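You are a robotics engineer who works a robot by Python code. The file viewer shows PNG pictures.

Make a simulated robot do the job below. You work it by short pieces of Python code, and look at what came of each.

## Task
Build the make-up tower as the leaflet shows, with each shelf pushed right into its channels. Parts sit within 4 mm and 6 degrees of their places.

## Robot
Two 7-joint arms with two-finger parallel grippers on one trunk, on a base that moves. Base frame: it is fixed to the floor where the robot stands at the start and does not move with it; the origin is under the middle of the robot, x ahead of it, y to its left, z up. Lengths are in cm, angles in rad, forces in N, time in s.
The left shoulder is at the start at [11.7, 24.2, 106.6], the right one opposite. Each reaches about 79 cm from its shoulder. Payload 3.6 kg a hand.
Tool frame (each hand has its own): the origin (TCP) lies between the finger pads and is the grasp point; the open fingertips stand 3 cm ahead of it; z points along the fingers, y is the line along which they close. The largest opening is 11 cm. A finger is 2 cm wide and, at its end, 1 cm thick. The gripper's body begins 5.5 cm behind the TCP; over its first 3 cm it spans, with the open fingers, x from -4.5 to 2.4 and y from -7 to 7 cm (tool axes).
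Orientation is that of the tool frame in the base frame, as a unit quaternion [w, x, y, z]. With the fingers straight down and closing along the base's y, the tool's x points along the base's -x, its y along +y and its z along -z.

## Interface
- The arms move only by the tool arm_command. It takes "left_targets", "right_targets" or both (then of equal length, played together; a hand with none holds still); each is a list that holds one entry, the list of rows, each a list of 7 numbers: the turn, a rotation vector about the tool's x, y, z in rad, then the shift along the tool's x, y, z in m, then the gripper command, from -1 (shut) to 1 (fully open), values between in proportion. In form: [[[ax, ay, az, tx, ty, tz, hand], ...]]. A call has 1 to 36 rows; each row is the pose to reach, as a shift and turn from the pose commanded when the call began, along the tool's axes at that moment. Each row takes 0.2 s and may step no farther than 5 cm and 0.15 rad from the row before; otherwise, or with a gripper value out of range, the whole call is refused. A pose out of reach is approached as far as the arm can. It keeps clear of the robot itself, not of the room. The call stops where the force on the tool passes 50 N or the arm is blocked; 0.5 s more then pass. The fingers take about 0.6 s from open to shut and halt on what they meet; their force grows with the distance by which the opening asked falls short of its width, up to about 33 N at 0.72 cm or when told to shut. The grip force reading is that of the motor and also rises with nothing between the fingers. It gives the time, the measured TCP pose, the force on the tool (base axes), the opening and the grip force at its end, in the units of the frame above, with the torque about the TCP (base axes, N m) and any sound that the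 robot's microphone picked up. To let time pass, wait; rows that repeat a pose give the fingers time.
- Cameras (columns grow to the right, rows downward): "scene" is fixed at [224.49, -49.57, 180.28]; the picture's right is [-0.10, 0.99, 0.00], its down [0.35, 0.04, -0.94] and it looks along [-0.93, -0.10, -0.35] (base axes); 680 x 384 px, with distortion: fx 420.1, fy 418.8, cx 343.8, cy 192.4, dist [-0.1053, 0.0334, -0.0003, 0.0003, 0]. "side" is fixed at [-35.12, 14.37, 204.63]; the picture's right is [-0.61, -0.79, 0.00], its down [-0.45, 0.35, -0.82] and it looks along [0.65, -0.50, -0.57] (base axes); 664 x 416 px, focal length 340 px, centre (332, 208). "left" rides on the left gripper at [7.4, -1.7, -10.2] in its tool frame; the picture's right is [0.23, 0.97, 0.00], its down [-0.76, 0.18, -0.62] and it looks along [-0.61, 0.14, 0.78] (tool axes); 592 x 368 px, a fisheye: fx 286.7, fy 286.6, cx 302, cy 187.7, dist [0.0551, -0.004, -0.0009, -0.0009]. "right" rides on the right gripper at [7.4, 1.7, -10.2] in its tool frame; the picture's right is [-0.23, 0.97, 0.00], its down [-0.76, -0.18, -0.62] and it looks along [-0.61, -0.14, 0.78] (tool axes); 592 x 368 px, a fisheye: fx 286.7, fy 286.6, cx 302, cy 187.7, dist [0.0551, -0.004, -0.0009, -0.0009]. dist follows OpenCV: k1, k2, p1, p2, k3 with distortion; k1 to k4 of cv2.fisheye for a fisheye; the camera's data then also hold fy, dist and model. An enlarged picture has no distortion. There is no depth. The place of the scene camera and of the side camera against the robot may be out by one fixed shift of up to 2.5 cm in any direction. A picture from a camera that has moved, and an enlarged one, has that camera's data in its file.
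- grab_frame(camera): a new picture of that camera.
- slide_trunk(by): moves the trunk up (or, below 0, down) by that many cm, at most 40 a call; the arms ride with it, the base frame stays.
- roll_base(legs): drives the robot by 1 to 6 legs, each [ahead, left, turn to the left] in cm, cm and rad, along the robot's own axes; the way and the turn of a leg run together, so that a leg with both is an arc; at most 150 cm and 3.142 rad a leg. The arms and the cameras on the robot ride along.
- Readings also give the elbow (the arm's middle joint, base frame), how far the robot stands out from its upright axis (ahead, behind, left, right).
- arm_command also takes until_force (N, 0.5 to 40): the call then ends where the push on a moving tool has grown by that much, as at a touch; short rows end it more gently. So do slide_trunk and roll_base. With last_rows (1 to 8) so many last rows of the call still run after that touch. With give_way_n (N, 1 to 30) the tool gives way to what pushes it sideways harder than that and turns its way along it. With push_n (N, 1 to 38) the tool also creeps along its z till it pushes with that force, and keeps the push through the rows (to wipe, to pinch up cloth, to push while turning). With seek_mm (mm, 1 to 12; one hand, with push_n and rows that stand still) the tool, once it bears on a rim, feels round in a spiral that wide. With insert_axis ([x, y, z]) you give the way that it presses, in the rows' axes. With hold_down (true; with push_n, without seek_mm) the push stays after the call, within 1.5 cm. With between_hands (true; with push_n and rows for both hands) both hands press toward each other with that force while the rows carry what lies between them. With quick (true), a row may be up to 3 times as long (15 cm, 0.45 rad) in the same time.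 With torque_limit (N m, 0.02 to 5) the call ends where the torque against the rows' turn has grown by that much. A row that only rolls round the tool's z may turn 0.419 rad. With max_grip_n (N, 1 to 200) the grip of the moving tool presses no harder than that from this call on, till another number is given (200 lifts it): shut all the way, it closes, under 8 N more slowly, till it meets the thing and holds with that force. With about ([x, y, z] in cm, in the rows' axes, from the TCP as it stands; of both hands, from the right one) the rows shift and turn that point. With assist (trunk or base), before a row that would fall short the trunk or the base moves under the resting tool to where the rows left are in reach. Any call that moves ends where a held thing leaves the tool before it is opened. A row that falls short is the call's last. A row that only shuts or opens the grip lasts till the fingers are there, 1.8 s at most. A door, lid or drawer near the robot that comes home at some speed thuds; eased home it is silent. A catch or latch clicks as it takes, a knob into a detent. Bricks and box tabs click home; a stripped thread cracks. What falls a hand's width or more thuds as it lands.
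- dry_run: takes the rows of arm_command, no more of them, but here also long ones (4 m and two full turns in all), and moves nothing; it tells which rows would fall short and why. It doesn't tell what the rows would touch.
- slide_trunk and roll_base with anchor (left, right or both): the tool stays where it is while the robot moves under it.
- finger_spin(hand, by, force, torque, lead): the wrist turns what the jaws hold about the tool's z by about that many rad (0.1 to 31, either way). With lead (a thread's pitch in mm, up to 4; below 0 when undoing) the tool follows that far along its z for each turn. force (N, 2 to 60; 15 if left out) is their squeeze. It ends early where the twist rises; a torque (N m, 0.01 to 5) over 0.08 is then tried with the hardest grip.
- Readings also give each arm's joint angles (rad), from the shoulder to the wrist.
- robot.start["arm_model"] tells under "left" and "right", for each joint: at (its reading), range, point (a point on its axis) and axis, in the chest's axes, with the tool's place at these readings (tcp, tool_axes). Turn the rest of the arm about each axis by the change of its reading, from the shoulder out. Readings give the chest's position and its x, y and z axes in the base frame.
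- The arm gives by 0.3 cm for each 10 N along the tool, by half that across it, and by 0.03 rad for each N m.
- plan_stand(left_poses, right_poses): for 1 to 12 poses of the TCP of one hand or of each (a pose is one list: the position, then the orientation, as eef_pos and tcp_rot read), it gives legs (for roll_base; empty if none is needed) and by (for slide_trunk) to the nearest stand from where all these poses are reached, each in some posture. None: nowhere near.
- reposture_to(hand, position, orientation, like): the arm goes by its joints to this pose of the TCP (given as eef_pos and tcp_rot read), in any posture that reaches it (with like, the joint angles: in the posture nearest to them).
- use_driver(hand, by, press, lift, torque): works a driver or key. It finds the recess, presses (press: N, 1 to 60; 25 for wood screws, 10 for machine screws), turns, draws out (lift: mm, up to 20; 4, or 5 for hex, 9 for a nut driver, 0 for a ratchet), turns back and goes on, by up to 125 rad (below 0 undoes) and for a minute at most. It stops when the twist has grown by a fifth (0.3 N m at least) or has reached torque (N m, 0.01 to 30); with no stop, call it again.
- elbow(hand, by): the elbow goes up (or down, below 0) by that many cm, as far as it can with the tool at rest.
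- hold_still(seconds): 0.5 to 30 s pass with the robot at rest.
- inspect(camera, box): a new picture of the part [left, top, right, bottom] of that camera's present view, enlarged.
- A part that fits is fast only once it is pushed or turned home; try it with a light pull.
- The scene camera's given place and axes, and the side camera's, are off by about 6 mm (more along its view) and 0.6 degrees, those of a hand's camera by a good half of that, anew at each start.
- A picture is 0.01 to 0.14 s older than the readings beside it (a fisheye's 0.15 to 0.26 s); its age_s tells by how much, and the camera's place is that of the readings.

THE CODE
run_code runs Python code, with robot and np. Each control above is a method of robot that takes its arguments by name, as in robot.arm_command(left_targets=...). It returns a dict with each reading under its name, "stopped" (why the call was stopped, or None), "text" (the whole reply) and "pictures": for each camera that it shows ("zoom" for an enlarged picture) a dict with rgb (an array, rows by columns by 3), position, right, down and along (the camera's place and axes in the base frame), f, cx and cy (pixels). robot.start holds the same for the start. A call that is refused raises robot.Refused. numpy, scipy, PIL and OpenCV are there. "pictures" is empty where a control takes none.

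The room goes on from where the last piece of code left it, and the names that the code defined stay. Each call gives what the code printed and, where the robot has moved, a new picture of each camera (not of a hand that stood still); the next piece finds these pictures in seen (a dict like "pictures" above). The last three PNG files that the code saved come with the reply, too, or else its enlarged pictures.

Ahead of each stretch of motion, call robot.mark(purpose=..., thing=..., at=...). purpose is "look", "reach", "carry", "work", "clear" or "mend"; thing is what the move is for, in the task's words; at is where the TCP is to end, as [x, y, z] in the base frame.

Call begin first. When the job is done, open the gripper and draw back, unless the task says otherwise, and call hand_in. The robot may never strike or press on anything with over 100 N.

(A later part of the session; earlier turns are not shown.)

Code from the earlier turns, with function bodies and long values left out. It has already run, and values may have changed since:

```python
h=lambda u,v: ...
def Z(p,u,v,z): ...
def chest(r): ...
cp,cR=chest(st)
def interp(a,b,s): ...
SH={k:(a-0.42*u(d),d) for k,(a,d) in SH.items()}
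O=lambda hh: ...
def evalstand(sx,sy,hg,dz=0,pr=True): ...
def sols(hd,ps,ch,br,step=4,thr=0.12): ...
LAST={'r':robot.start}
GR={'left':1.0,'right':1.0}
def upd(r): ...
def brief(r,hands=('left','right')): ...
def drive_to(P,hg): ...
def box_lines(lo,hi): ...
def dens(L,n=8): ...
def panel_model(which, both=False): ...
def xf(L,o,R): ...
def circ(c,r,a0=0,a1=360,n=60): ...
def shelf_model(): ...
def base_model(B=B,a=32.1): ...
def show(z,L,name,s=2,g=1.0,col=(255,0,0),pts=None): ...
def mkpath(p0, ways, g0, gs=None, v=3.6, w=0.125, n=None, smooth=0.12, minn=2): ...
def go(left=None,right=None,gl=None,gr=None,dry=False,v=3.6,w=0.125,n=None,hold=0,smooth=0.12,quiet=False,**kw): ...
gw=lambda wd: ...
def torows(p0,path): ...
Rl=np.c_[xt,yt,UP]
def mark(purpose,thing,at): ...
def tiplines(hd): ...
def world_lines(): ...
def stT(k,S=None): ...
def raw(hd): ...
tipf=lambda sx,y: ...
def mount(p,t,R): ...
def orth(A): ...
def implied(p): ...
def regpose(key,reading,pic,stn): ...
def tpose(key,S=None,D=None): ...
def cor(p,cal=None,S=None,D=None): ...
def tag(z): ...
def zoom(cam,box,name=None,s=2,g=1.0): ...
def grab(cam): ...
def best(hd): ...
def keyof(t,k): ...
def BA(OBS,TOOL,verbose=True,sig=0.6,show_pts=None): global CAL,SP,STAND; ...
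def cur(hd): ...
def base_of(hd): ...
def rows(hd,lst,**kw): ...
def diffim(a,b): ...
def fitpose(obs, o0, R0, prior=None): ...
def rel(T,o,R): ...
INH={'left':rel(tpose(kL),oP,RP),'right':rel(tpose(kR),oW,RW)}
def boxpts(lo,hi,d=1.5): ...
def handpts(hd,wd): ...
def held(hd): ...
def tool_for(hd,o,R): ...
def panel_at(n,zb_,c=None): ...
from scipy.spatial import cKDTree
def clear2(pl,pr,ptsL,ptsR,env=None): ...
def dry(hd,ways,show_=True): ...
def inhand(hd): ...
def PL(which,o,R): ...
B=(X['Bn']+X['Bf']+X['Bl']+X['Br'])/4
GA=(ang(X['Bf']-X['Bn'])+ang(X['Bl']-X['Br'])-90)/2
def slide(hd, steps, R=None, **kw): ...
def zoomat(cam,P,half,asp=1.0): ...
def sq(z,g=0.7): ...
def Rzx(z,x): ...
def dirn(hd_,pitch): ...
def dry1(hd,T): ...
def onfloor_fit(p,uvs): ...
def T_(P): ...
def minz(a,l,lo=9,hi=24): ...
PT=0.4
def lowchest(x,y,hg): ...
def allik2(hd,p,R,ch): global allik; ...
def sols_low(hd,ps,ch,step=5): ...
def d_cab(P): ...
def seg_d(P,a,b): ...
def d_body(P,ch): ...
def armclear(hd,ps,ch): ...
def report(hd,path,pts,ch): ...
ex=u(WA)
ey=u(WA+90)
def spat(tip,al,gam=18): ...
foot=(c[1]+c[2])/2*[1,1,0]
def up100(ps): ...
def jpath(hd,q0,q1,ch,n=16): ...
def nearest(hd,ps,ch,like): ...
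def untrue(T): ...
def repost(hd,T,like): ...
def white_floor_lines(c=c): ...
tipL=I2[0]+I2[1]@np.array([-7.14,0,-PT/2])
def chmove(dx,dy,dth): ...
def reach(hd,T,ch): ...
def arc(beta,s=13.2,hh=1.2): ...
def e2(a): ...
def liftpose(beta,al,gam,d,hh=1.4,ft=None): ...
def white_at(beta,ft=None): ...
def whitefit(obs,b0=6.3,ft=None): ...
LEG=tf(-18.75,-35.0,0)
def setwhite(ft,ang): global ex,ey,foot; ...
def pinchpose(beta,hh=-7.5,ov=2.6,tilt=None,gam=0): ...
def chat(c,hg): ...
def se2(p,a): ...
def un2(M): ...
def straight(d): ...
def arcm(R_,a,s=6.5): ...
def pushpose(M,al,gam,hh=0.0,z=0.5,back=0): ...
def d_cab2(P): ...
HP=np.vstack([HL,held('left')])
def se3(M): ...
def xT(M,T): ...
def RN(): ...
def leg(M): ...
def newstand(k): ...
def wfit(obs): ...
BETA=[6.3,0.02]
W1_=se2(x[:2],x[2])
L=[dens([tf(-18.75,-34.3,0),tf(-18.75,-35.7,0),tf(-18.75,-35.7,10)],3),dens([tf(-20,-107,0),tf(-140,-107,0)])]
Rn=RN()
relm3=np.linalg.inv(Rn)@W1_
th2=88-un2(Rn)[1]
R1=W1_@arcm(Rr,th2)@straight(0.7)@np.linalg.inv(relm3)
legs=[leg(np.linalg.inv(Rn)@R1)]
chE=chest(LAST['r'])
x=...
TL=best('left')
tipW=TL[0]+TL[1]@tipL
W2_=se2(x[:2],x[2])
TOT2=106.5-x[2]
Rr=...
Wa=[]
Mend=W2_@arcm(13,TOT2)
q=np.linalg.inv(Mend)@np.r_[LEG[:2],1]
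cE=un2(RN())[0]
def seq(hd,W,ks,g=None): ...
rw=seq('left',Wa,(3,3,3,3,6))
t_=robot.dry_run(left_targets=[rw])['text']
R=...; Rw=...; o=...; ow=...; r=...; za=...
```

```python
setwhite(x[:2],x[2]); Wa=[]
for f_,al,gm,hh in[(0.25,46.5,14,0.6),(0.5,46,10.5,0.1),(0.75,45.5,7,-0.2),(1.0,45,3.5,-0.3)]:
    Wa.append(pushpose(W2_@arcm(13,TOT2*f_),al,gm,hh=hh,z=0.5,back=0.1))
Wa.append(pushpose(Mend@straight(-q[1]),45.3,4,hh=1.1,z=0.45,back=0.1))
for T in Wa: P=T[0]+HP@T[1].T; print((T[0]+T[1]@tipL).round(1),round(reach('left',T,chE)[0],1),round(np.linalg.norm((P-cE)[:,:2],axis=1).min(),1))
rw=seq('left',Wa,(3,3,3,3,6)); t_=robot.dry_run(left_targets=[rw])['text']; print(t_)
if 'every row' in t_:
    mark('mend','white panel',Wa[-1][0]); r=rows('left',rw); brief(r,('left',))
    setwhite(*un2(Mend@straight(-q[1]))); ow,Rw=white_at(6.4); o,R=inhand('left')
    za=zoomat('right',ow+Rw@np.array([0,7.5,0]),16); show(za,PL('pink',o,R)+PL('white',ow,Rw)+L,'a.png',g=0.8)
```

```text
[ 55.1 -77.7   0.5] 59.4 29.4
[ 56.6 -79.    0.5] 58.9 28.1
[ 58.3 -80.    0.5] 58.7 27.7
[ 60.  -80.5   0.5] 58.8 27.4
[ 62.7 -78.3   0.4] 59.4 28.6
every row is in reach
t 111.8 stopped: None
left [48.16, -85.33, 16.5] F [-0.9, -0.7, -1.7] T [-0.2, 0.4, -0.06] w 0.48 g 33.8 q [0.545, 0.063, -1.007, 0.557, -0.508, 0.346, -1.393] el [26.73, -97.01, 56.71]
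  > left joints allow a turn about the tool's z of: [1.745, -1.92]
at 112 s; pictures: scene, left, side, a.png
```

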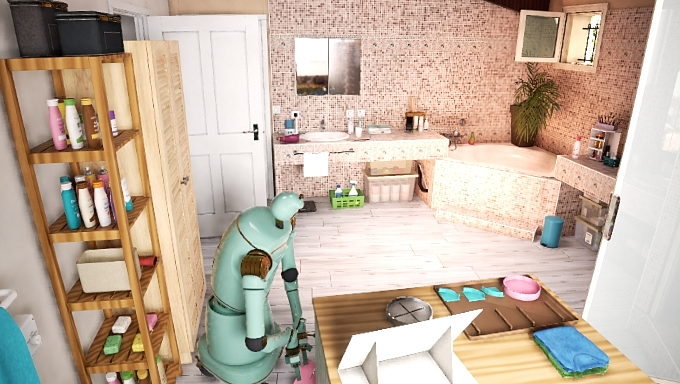

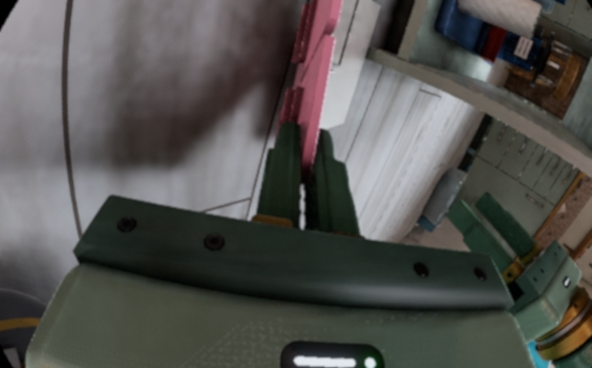

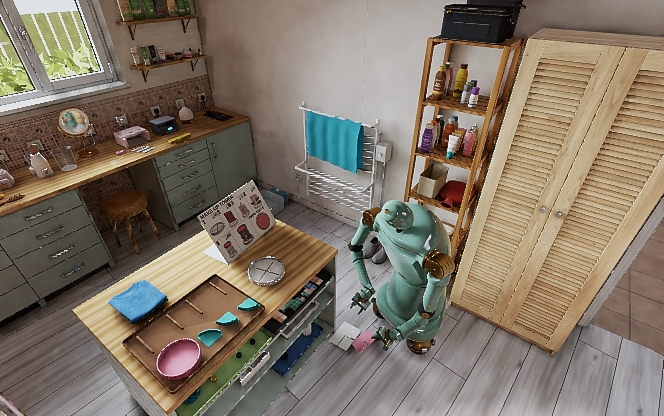

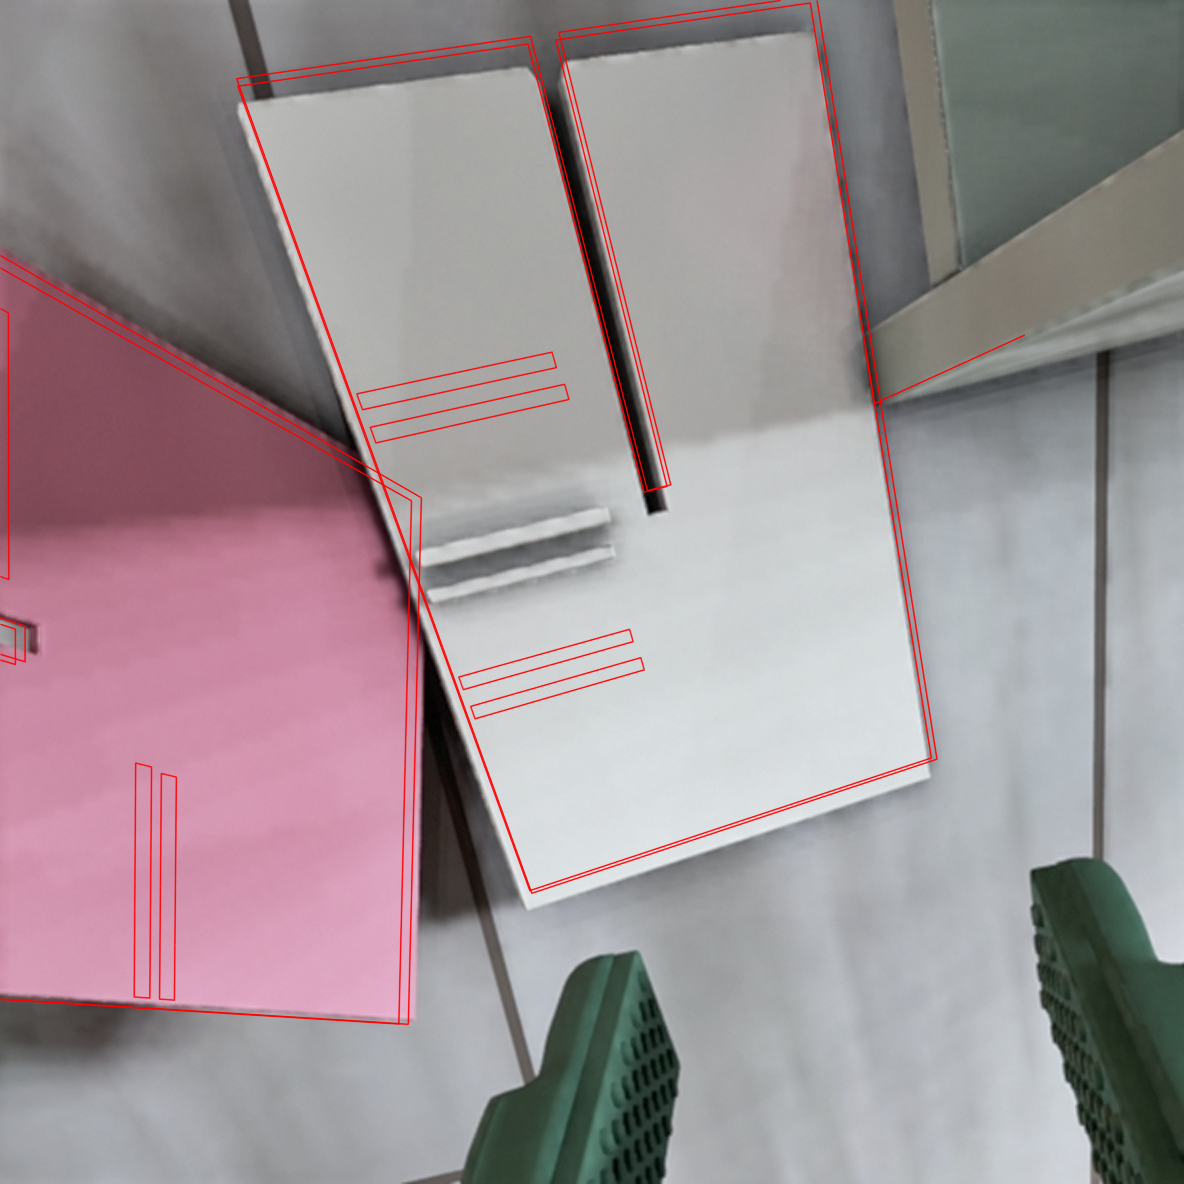

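```python
x=wfit([(za,h(238,104),(-7.14,0,-PT)),(za,h(812,33),(7.14,0,-PT)),(za,h(930,776),(7.14,18.95,-PT)),(za,h(527,909),(-7.14,18.95,-PT))]); print(x,((np.r_[x[:2],0]-B)@Rl)[:2])
setwhite(x[:2],x[2]); TL=best('left'); tipW=TL[0]+TL[1]@tipL; print('tip',(tipW-foot)@ex,(tipW-foot)@ey,tipW[2],'leg',(LEG-foot)@ex,(LEG-foot)@ey)
def liftpose(beta,al,gam,d,hh=1.4):
    ft=foot+ey*0.42*(np.sin(np.radians(beta))-np.sin(np.radians(6.3)))
    top=ft+ex*hh+(14.28*e2(beta)-d*e2(al) if beta<al else (14.28-d)*e2(beta))
    return spat(top-0.2*e2(al+90),al,gam)
W1=[liftpose(10,44,4.5,1.55,1.5),liftpose(16,41.5,5,1.7,1.4),liftpose(23,38.5,6,1.85,1.4),liftpose(30,36,7,2.0,1.4),liftpose(36,34.5,7.5,2.1,1.4)]
for T in W1: P=T[0]+HP@T[1].T; print((T[0]+T[1]@tipL).round(1),round(reach('left',T,chE)[0],1),round(np.linalg.norm((P-cE)[:,:2],axis=1).min(),1))
rw=seq('left',W1,(3,2,2,2,3)); t_=robot.dry_run(left_targets=[rw])['text']; print(t_)
if 'every row' in t_:
    mark('mend','white panel',W1[-1][0]); r=rows('left',rw); brief(r,('left',))
    ow,Rw=white_at(36,foot+ey*0.2); o,R=inhand('left')
    za=zoomat('right',ow+Rw@np.array([0,7.5,0]),18); show(za,PL('pink',o,R)+PL('white',ow,Rw)+L,'a.png',g=0.8)
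```

```text
res [-0.01  0.03  0.06 -0.13 -0.03  0.1  -0.02  0.08  0.02]
[ 75.79 -76.16 105.99   7.28] [-19.04 -37.08]
tip 1.6636076826492405 13.244120127168221 0.37318586220862926 leg 2.084262984101287 -0.2728173949767315
[ 62.8 -78.3   1.3] 59.2 28.4
[ 63.2 -78.3   2.7] 58.9 28.0
[ 63.9 -78.1   4.3] 58.9 27.5
[ 64.8 -77.9   5.8] 58.8 27.0
[ 65.6 -77.6   7. ] 58.5 26.6
every row is in reach
t 114.7 stopped: None
left [49.04, -86.5, 19.87] F [-0.4, -0.9, -2.3] T [-0.12, 0.24, 0.04] w 0.48 g 33.0 q [0.429, 0.119, -0.897, 0.714, -0.51, 0.504, -1.566] el [24.34, -100.31, 56.89]
  > left joints allow a turn about the tool's z of: [0.698, -0.524]
at 115 s; pictures: scene, left, side, a.png
```

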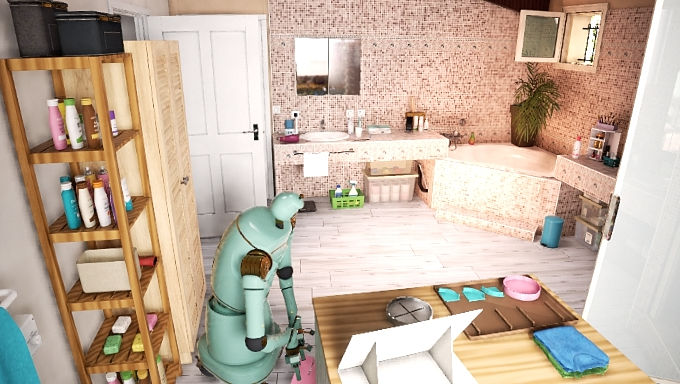

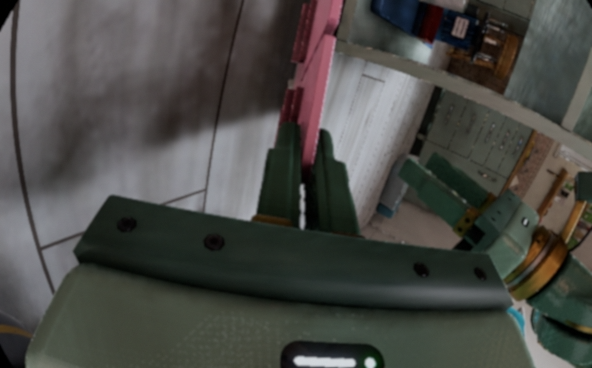

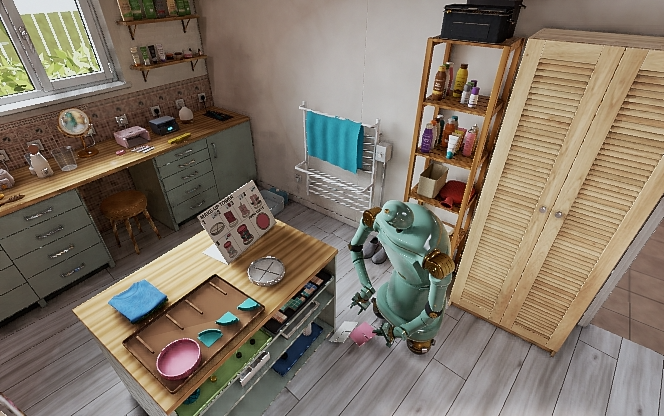

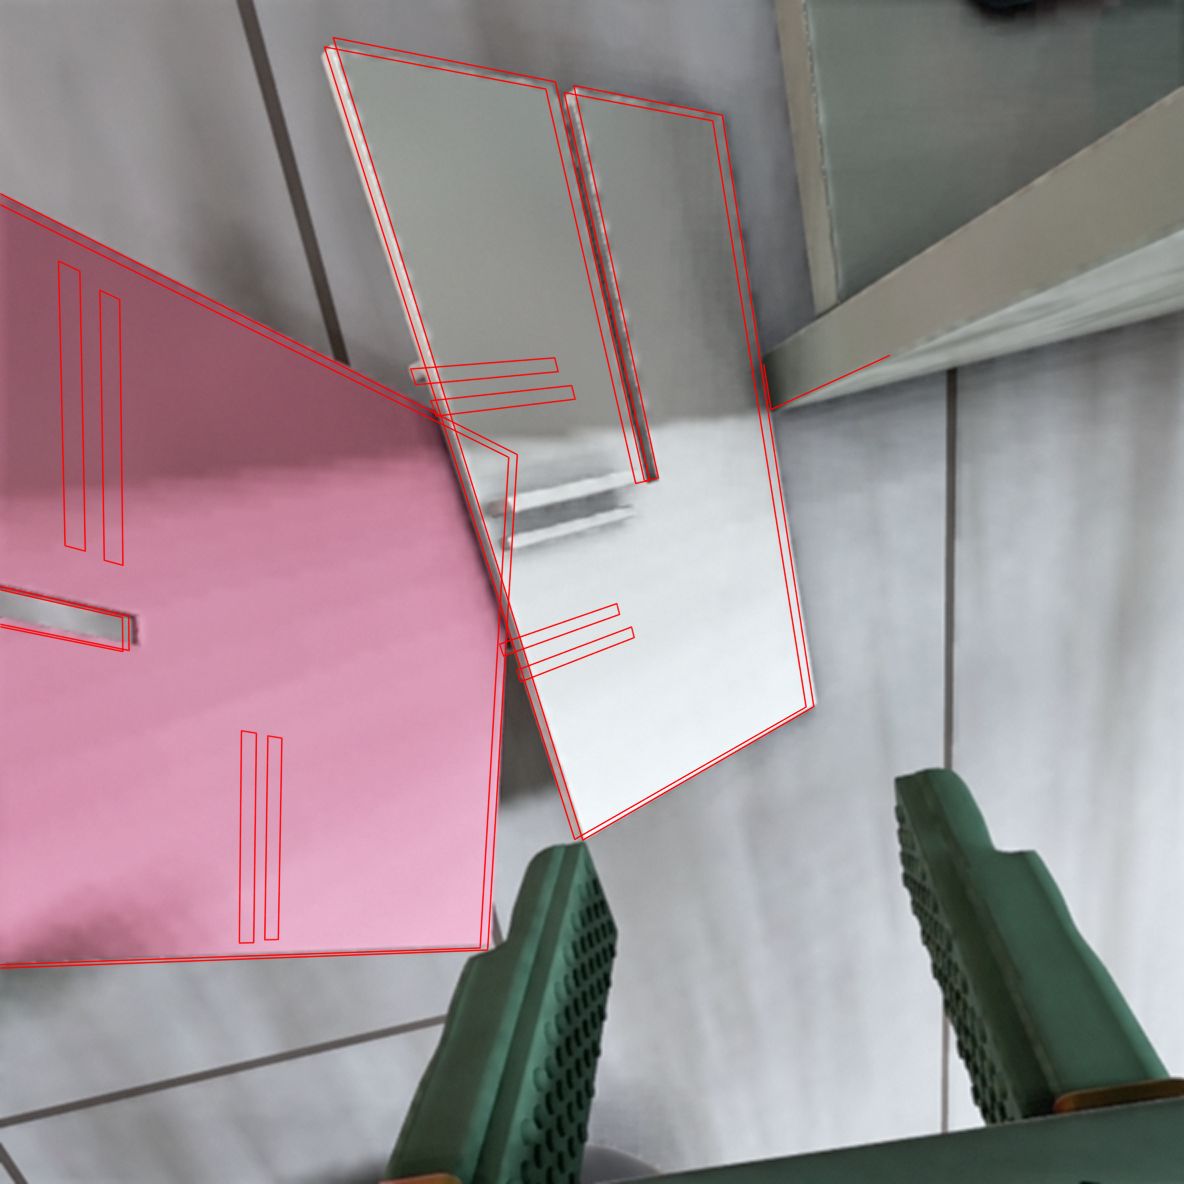

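```python
W2=[liftpose(45,32.5,5,2.15,1.4),liftpose(54,31,3,2.2,1.4),liftpose(63,30,1,2.25,1.4),liftpose(72,29.5,0,2.3,1.4)]
for T in W2: P=T[0]+HP@T[1].T; print((T[0]+T[1]@tipL).round(1),round(reach('left',T,chE)[0],1),round(np.linalg.norm((P-cE)[:,:2],axis=1).min(),1),round(d_cab2(P).min(),1))
print(robot.dry_run(left_targets=[seq('left',W2,(3,3,3,4))])['text'])
def densepanel(step=0.4):
    w=np.arange(-7.14,7.15,14.28/36); hh=np.arange(0,18.96,18.95/48); G=np.array(np.meshgrid(w,hh)).reshape(2,-1).T
    return np.vstack([np.c_[G,np.zeros(len(G))],np.c_[G,np.full(len(G),-PT)]])
DP_=densepanel(); T=W2[-1]; PK=T[0]+(INH['left'][0]+DP_@INH['left'][1].T)@T[1].T
sv=foot.copy(); foot=foot+ey*0.35
for gm in(0,8,15):
  for hh in(-7,-7.7):
    Tp=pinchpose(72,hh,gam=gm)
    for wd in(3.0,4.0):
        P=Tp[0]+handpts('right',wd)@Tp[1].T; print(gm,hh,wd,'pink',cKDTree(PK).query(P)[0].min().round(1),'cab',d_cab2(P).min().round(1),'reach',round(reach('right',Tp,chE)[0],1),'base',round(np.linalg.norm((P-cE)[:,:2],axis=1).min(),1))
foot=sv
```

```text
[ 66.8 -77.3   8.4] 58.4 28.1 9.0
[ 68.2 -76.9   9.6] 58.3 29.2 7.6
[ 69.7 -76.4  10.5] 58.3 30.4 6.0
[ 71.4 -76.   11.2] 58.4 31.2 4.3
every row is in reach
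0 -7 3.0 pink 0.7 cab 4.4 reach 58.2 base 33.6
0 -7 4.0 pink 0.3 cab 4.4 reach 58.2 base 33.6
0 -7.7 3.0 pink 0.9 cab 4.4 reach 58.0 base 33.0
0 -7.7 4.0 pink 0.5 cab 4.4 reach 58.0 base 33.0
8 -7 3.0 pink 0.9 cab 4.8 reach 57.6 base 31.3
8 -7 4.0 pink 0.5 cab 4.8 reach 57.6 base 31.3
8 -7.7 3.0 pink 1.2 cab 4.8 reach 57.5 base 30.8
8 -7.7 4.0 pink 0.8 cab 4.8 reach 57.5 base 30.8
15 -7 3.0 pink 1.1 cab 5.2 reach 57.6 base 29.7
15 -7 4.0 pink 0.7 cab 5.2 reach 57.6 base 29.7
15 -7.7 3.0 pink 1.4 cab 5.5 reach 57.5 base 29.3
15 -7.7 4.0 pink 1.0 cab 5.5 reach 57.5 base 29.3
at 115 s; pictures: scene, side
```

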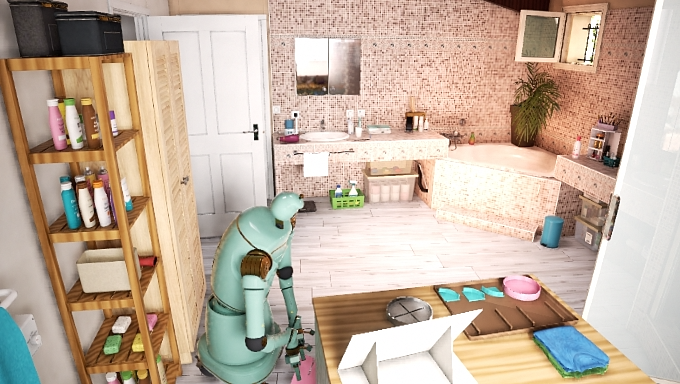

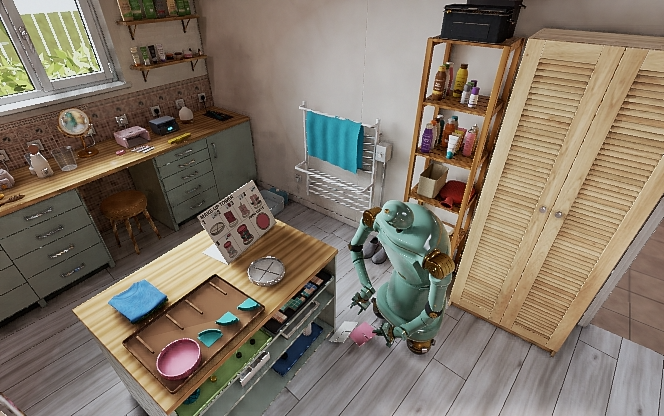

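```python
W2=[liftpose(45,32.5,4.5,2.15,1.5),liftpose(54,31.5,1.5,2.2,1.6),liftpose(63,31,-1.5,2.25,1.7),liftpose(72,30.5,-4,2.3,1.7)]
rw=seq('left',W2,(3,3,3,4)); t_=robot.dry_run(left_targets=[rw])['text']; print(t_,[round(reach('left',T,chE)[0],1) for T in W2])
if 'every row' in t_:
    mark('mend','white panel',W2[-1][0]); r=rows('left',rw); brief(r,('left',))
    ow,Rw=white_at(72,foot+ey*0.35); o,R=inhand('left')
    za=zoomat('right',ow+Rw@np.array([0,9.5,0]),18); show(za,PL('pink',o,R)+PL('white',ow,Rw)+L,'a.png',g=0.8)
    zb=zoomat('left',ow+Rw@np.array([0,9.5,0]),14); show(zb,PL('white',ow,Rw)+L,'b.png',g=0.8)
```

```text
every row is in reach [np.float64(58.4), np.float64(58.1), np.float64(58.1), np.float64(58.5)]
t 117.8 stopped: None
left [52.2, -80.56, 22.89] F [-0.3, 0.9, -1.6] T [-0.06, 0.22, -0.03] w 0.48 g 32.7 q [0.688, 0.154, -1.211, 0.716, -0.588, 0.559, -1.162] el [24.29, -93.18, 57.14]
  > left joints allow a turn about the tool's z of: [1.92, -4.887]
at 118 s; pictures: scene, left, side, a.png, b.png
```

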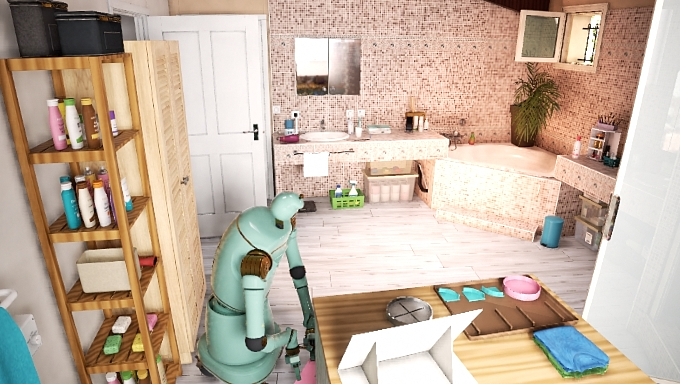

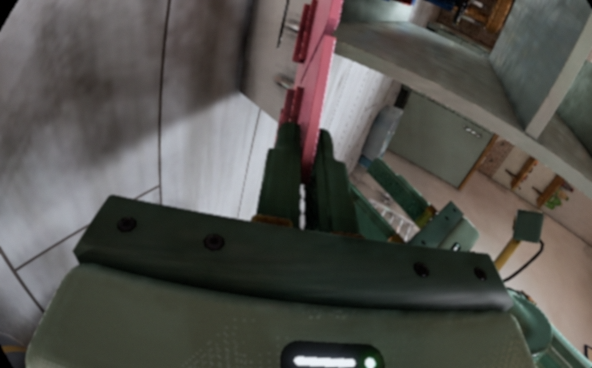

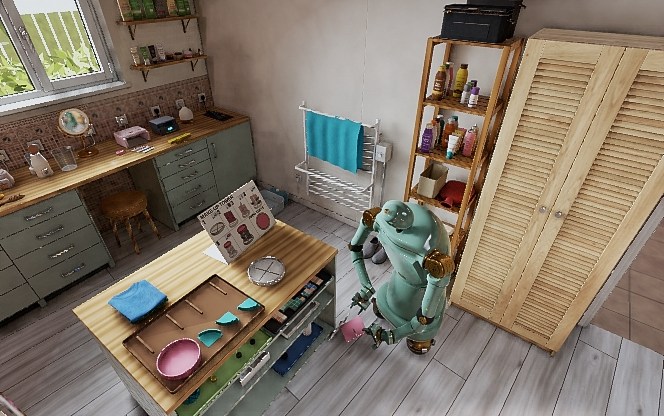

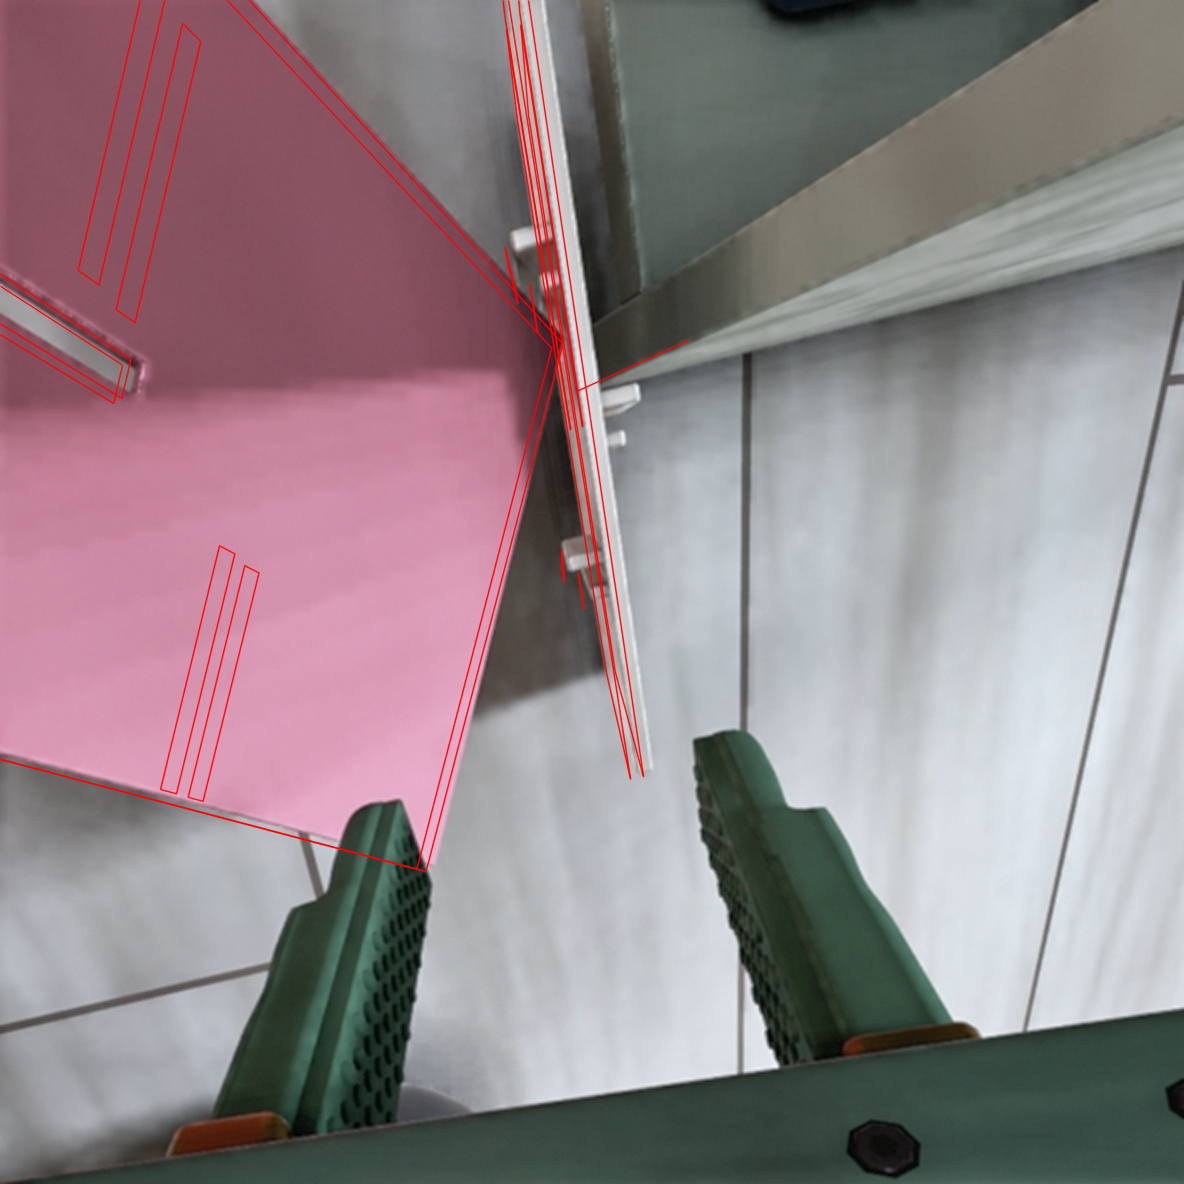

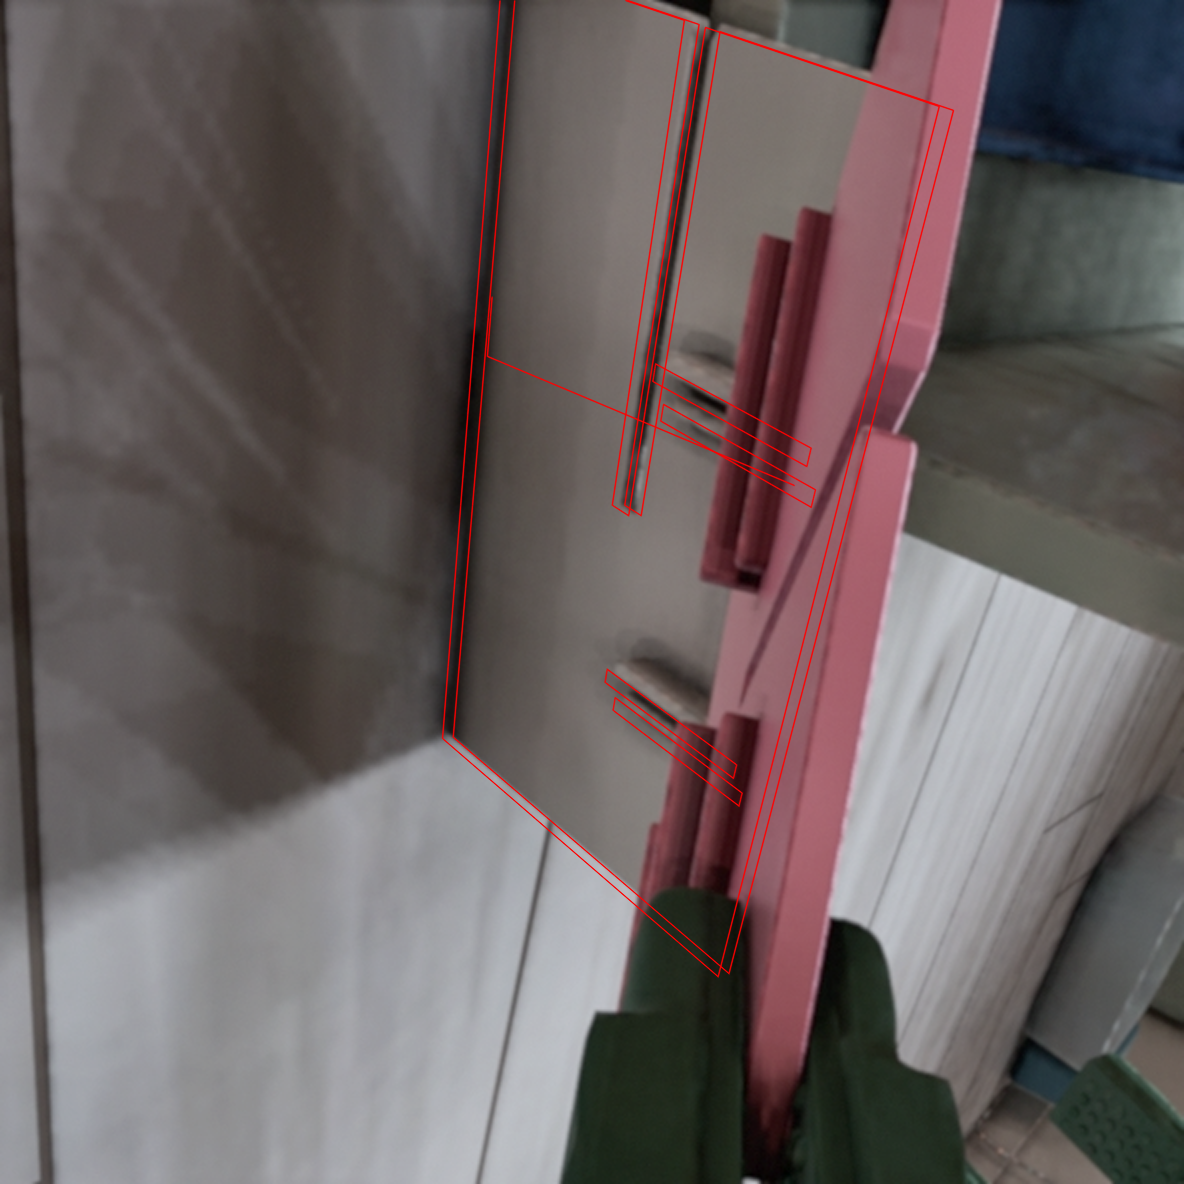

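```python
BETA[:]=[72,0.002]; sv=foot.copy(); foot=foot+ey*0.35
x=wfit([(za,h(652,770),(-7.14,18.95,-PT)),(za,h(511,232),(-6.9,5.77,.95)),(za,h(563,540),(-6.9,12.76,.95)),(za,h(638,385),(-6.9,9.26,-PT-.95)),(zb,h(445,733),(7.14,18.95,0)),(zb,h(623,506),(.31,9.5,0))]); print(x)
setwhite(x[:2],x[2]); BE=x[3]; ow,Rw=white_at(BE)
def pinchpose(beta,hh=-7.5,ov=2.6,tilt=None,gam=0):
    t_=tilt or beta; z=-(e2(t_)*np.cos(np.radians(gam))-ex*np.sin(np.radians(gam)))
    return foot+ex*hh+e2(beta)*(14.3-ov)+0.2*e2(beta+90)-3*z,Rzx(z,ex)
Tp=pinchpose(BE,-7.1,ov=3.4,gam=12); Tpre=(Tp[0]-5.0*Tp[1][:,2],Tp[1])
T=best('left'); PK=T[0]+(INH['left'][0]+DP_@INH['left'][1].T)@T[1].T; WH=ow+DP_@Rw.T
pth=mkpath(best('right'),[Tpre,Tp],GR['right'],[gw(2.8),gw(2.8)],2.5,0.1,10)
for p,R,g_ in pth:
    P=p+handpts('right',(g_+1)*5.5)@R.T; print(p.round(1),'pink',cKDTree(PK).query(P)[0].min().round(1),'white',cKDTree(WH).query(P)[0].min().round(1),'cab',d_cab2(P).min().round(1))
go(right=[Tpre,Tp],gr=[gw(2.8),gw(2.8)],n=10,dry=True);
```

```text
res [-0.14 -0.13  0.13 -0.08  0.17  0.5  -0.09 -0.02 -0.03 -0.08 -0.1  -0.24  0.  ]
[ 75.53 -76.01 105.35  72.52]
[ 67.8 -85.4  25.3] pink 3.8 white 9.7 cab 8.7
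[ 68.4 -85.4  24.4] pink 3.4 white 8.7 cab 8.6
[ 69.4 -85.5  22.8] pink 2.7 white 7.0 cab 8.5
[ 70.4 -85.7  21.3] pink 2.0 white 5.2 cab 7.9
[ 71.4 -85.7  19.7] pink 1.5 white 3.4 cab 7.0
[ 72.3 -85.7  18. ] pink 1.5 white 1.9 cab 6.2
[ 72.9 -85.4  16.3] pink 1.8 white 1.2 cab 5.5
[ 73.4 -84.9  14.7] pink 1.8 white 1.2 cab 4.9
[ 73.7 -84.6  13.6] pink 0.9 white 1.2 cab 4.5
[ 73.8 -84.5  13.3] pink 0.7 white 1.2 cab 4.4
10 rows: every row is in reach
at 118 s; pictures: scene, side
```

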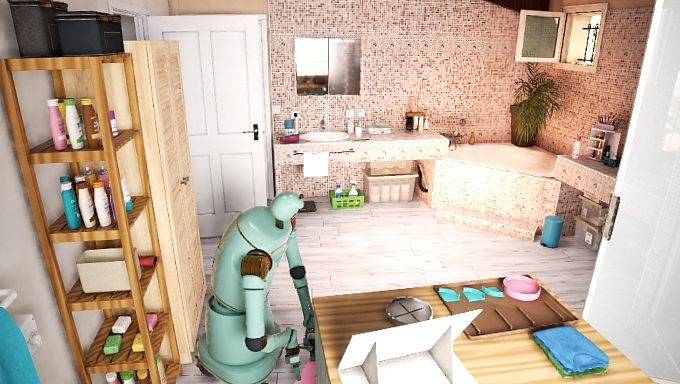

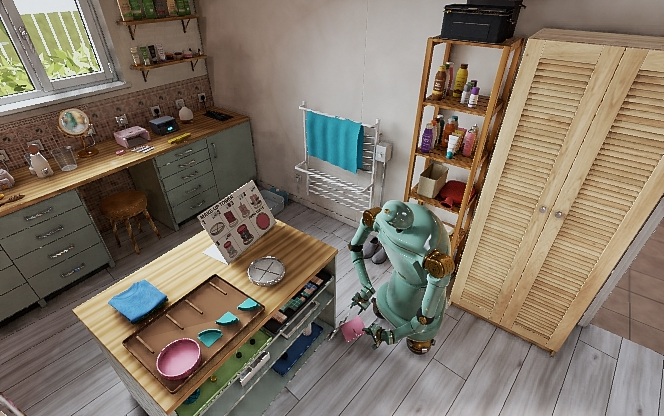

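```python
x=wfit([(za,h(652,770),(-7.14,18.95,-PT)),(za,h(511,232),(-6.9,5.77,.95)),(za,h(638,385),(-6.9,9.26,-PT-.95)),(zb,h(445,733),(7.14,18.95,0)),(zb,h(623,506),(.31,9.5,0))]); print(x)
setwhite(x[:2],x[2]); BE=x[3]; ow,Rw=white_at(BE)
Tp=pinchpose(BE,-7.1,ov=3.3,gam=12); Tpre=(Tp[0]-4.5*Tp[1][:,2],Tp[1])
pth=mkpath(best('right'),[Tpre],GR['right'],None,2.5,0.1,7); pth=[(p,R,gw(2.8)) for p,R,_ in pth]
mark('mend','white panel',Tp[0]); r=rows('right',torows(best('right'),pth),max_grip_n=200); brief(r,('right',))
o,R=inhand('left'); zc=zoomat('right',ow+Rw@np.array([-7,14,0]),8); show(zc,PL('pink',o,R)+PL('white',ow,Rw),'a.png',g=0.8)
print(best('right')[0]-Tpre[0])
```

```text
res [-0.01 -0.07  0.13  0.08 -0.05  0.08 -0.03 -0.04 -0.13 -0.16  0.  ]
[ 75.45 -76.08 105.98  72.96]
t 119.7 stopped: None
right [72.74, -85.93, 17.71] F [-0.5, 0.1, -0.4] T [0.0, 0.02, -0.01] w 2.85 g 0.0 q [0.634, 0.431, -1.419, 1.143, 0.073, -1.066, -1.637] el [84.56, -97.6, 58.54]
  > right joints allow a turn about the tool's z of: [3.665, -2.094]
[-0.03  0.05  0.03]
at 120 s; pictures: scene, right, side, a.png
```

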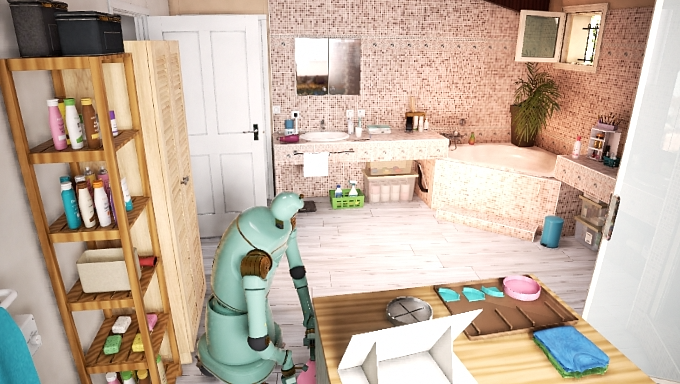

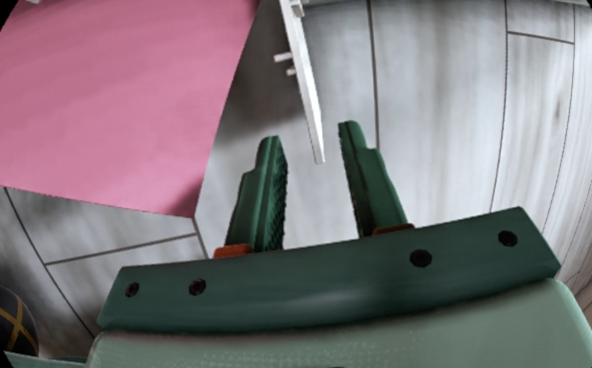

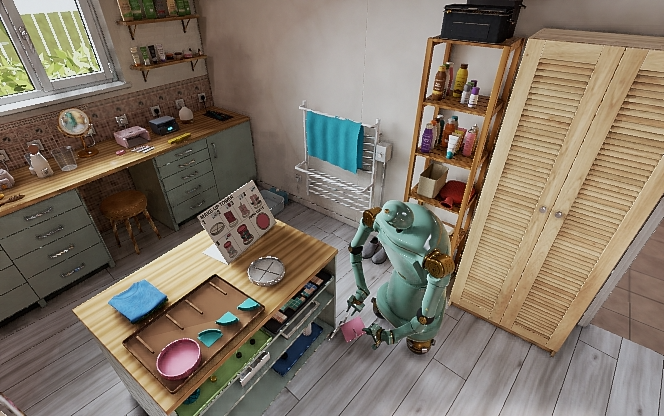

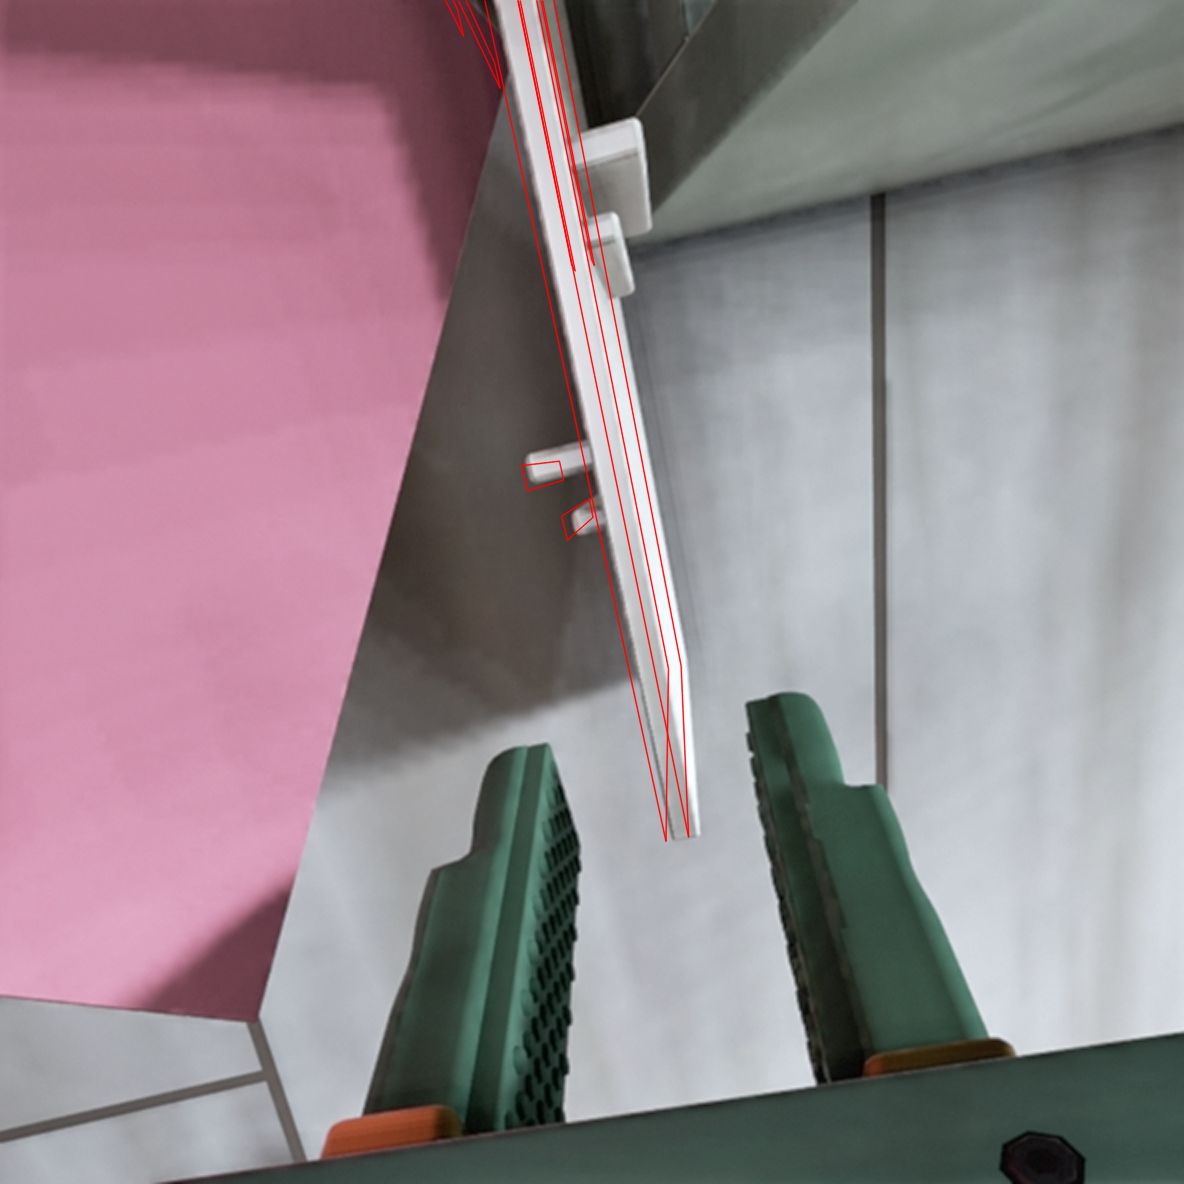

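```python
mark('mend','white panel',Tp[0])
lst=[[0,0,0,0,0.0015*min(1,s/2),s/100,gw(2.8)] for s in(0.8,2.2,3.6,4.4,4.5)]+[[0,0,0,0,0.0015,0.045,-1]]*2
r=rows('right',lst,max_grip_n=200); brief(r)
o,R=inhand('left'); zc=zoomat('right',ow+Rw@np.array([-7,14,0]),8); show(zc,PL('pink',o,R)+PL('white',ow,Rw),'a.png',g=0.8)
```

```text
t 121.9 stopped: None
left [52.17, -80.54, 22.89] F [-0.5, 0.2, -1.5] T [-0.03, 0.14, 0.0] w 0.48 g 33.7 q [0.688, 0.154, -1.21, 0.716, -0.588, 0.56, -1.164] el [24.29, -93.18, 57.14]
right [73.92, -84.66, 13.48] F [-0.4, -0.6, -0.2] T [-0.06, 0.07, 0.03] w 0.44 g 33.0 q [0.684, 0.283, -1.468, 0.766, -0.016, -0.805, -1.639] el [80.18, -96.31, 57.27]
  > right joints allow a turn about the tool's z of: [4.538, -1.92]
at 122 s; pictures: scene, right, side, a.png
```

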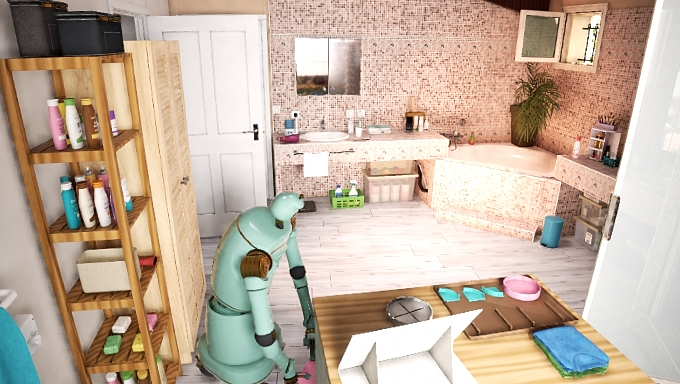

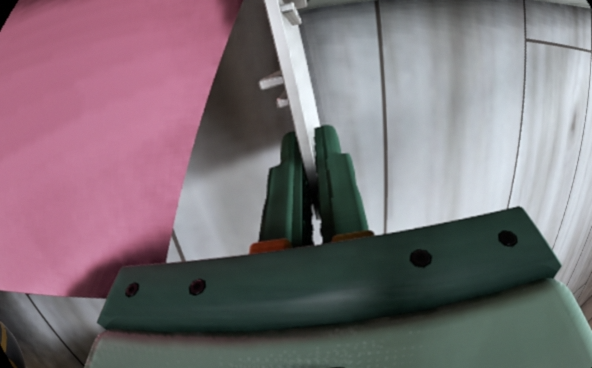

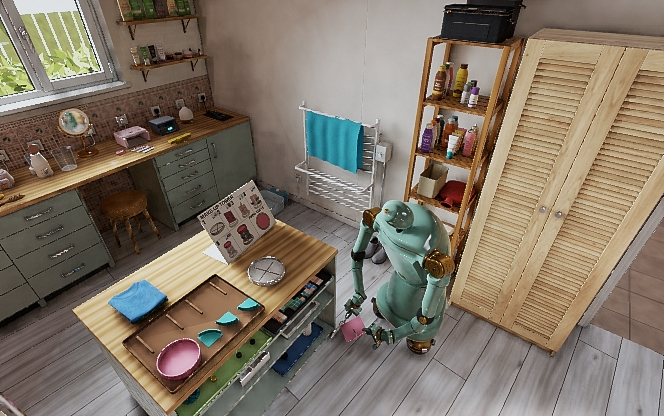

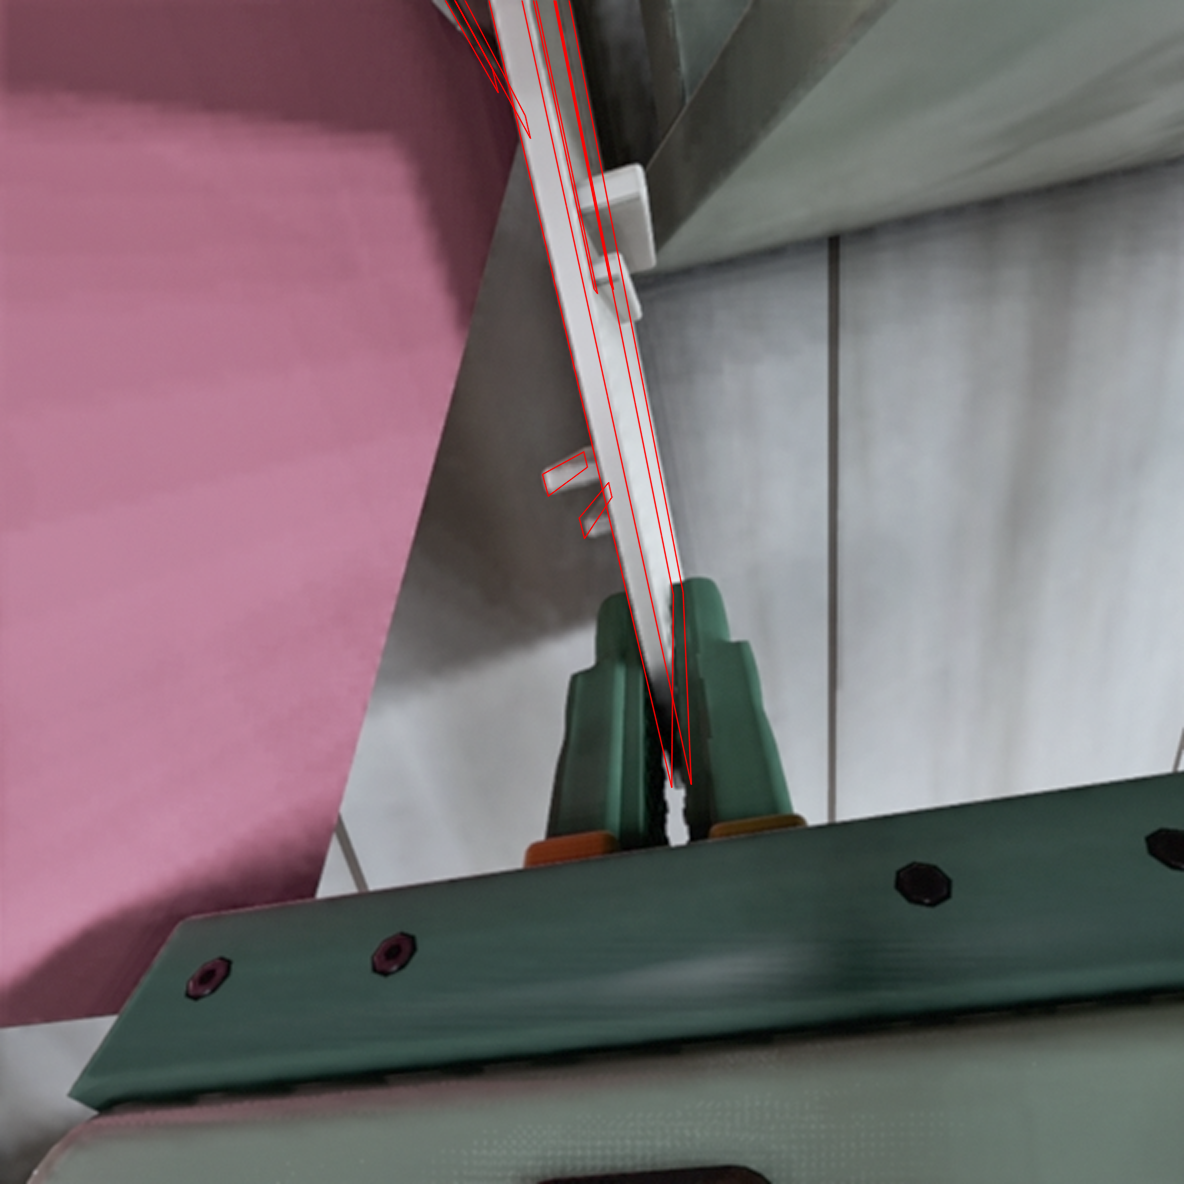

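```python
TR=best('right'); Iw=rel(TR,ow,Rw); print(Iw)
# pads align the plate: square it up
Rq=Iw[1].copy(); n_=np.array([0,np.sign(Rq[1,2]),0.]); w_=Rq[:,0]*[1,0,1]; w_/=np.linalg.norm(w_); Rq=np.c_[w_,np.cross(n_,w_),n_]
oq=Iw[0].copy(); oq[1]=n_[1]*0.21; INH['right']=(oq,Rq); print(INH['right'])
print(cp,cR,SH)
KP={}
KP['pink']=('left',[tool_for('left',*panel_at(GA+180,76.6+z)) for z in(0,5)])
KP['white']=('right',[tool_for('right',*panel_at(GA+270,76.6+z)) for z in(0,10,21)])
Bz=lambda z:np.r_[B[:2],z]
D1,D2=GA+225,GA+135
for k,(hd,ps) in KP.items(): print(k,ps[0][0],ps[0][1][:,2],ps[0][1][:,0])
```

```text
(array([15.39, -0.26, 10.31]), array([[-0.21, -0.98,  0.  ],
       [-0.  , -0.  , -1.  ],
       [ 0.98, -0.21, -0.  ]]))
(array([15.39, -0.21, 10.31]), array([[-0.21, -0.98,  0.  ],
       [-0.  , -0.  , -1.  ],
       [ 0.98, -0.21,  0.  ]]))
[  9.79   0.01 107.05] [[ 0.96  0.    0.27]
 [ 0.    1.   -0.  ]
 [-0.27  0.    0.96]] {1: (array([ 74.26, -20.43,  76.93]), 151.6), 2: (array([72.76, -9.53, 76.93]), 151.6), 3: (array([60.22,  4.67, 76.93]), 331.6)}
pink [ 87.1  -40.82  94.75] [-0.3   0.48 -0.82] [-0.45  0.69  0.57]
white [ 77.72 -38.8   93.83] [ 0.83  0.52 -0.21] [-0.18 -0.11 -0.98]
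at 122 s; pictures: none, as the robot has not moved
```

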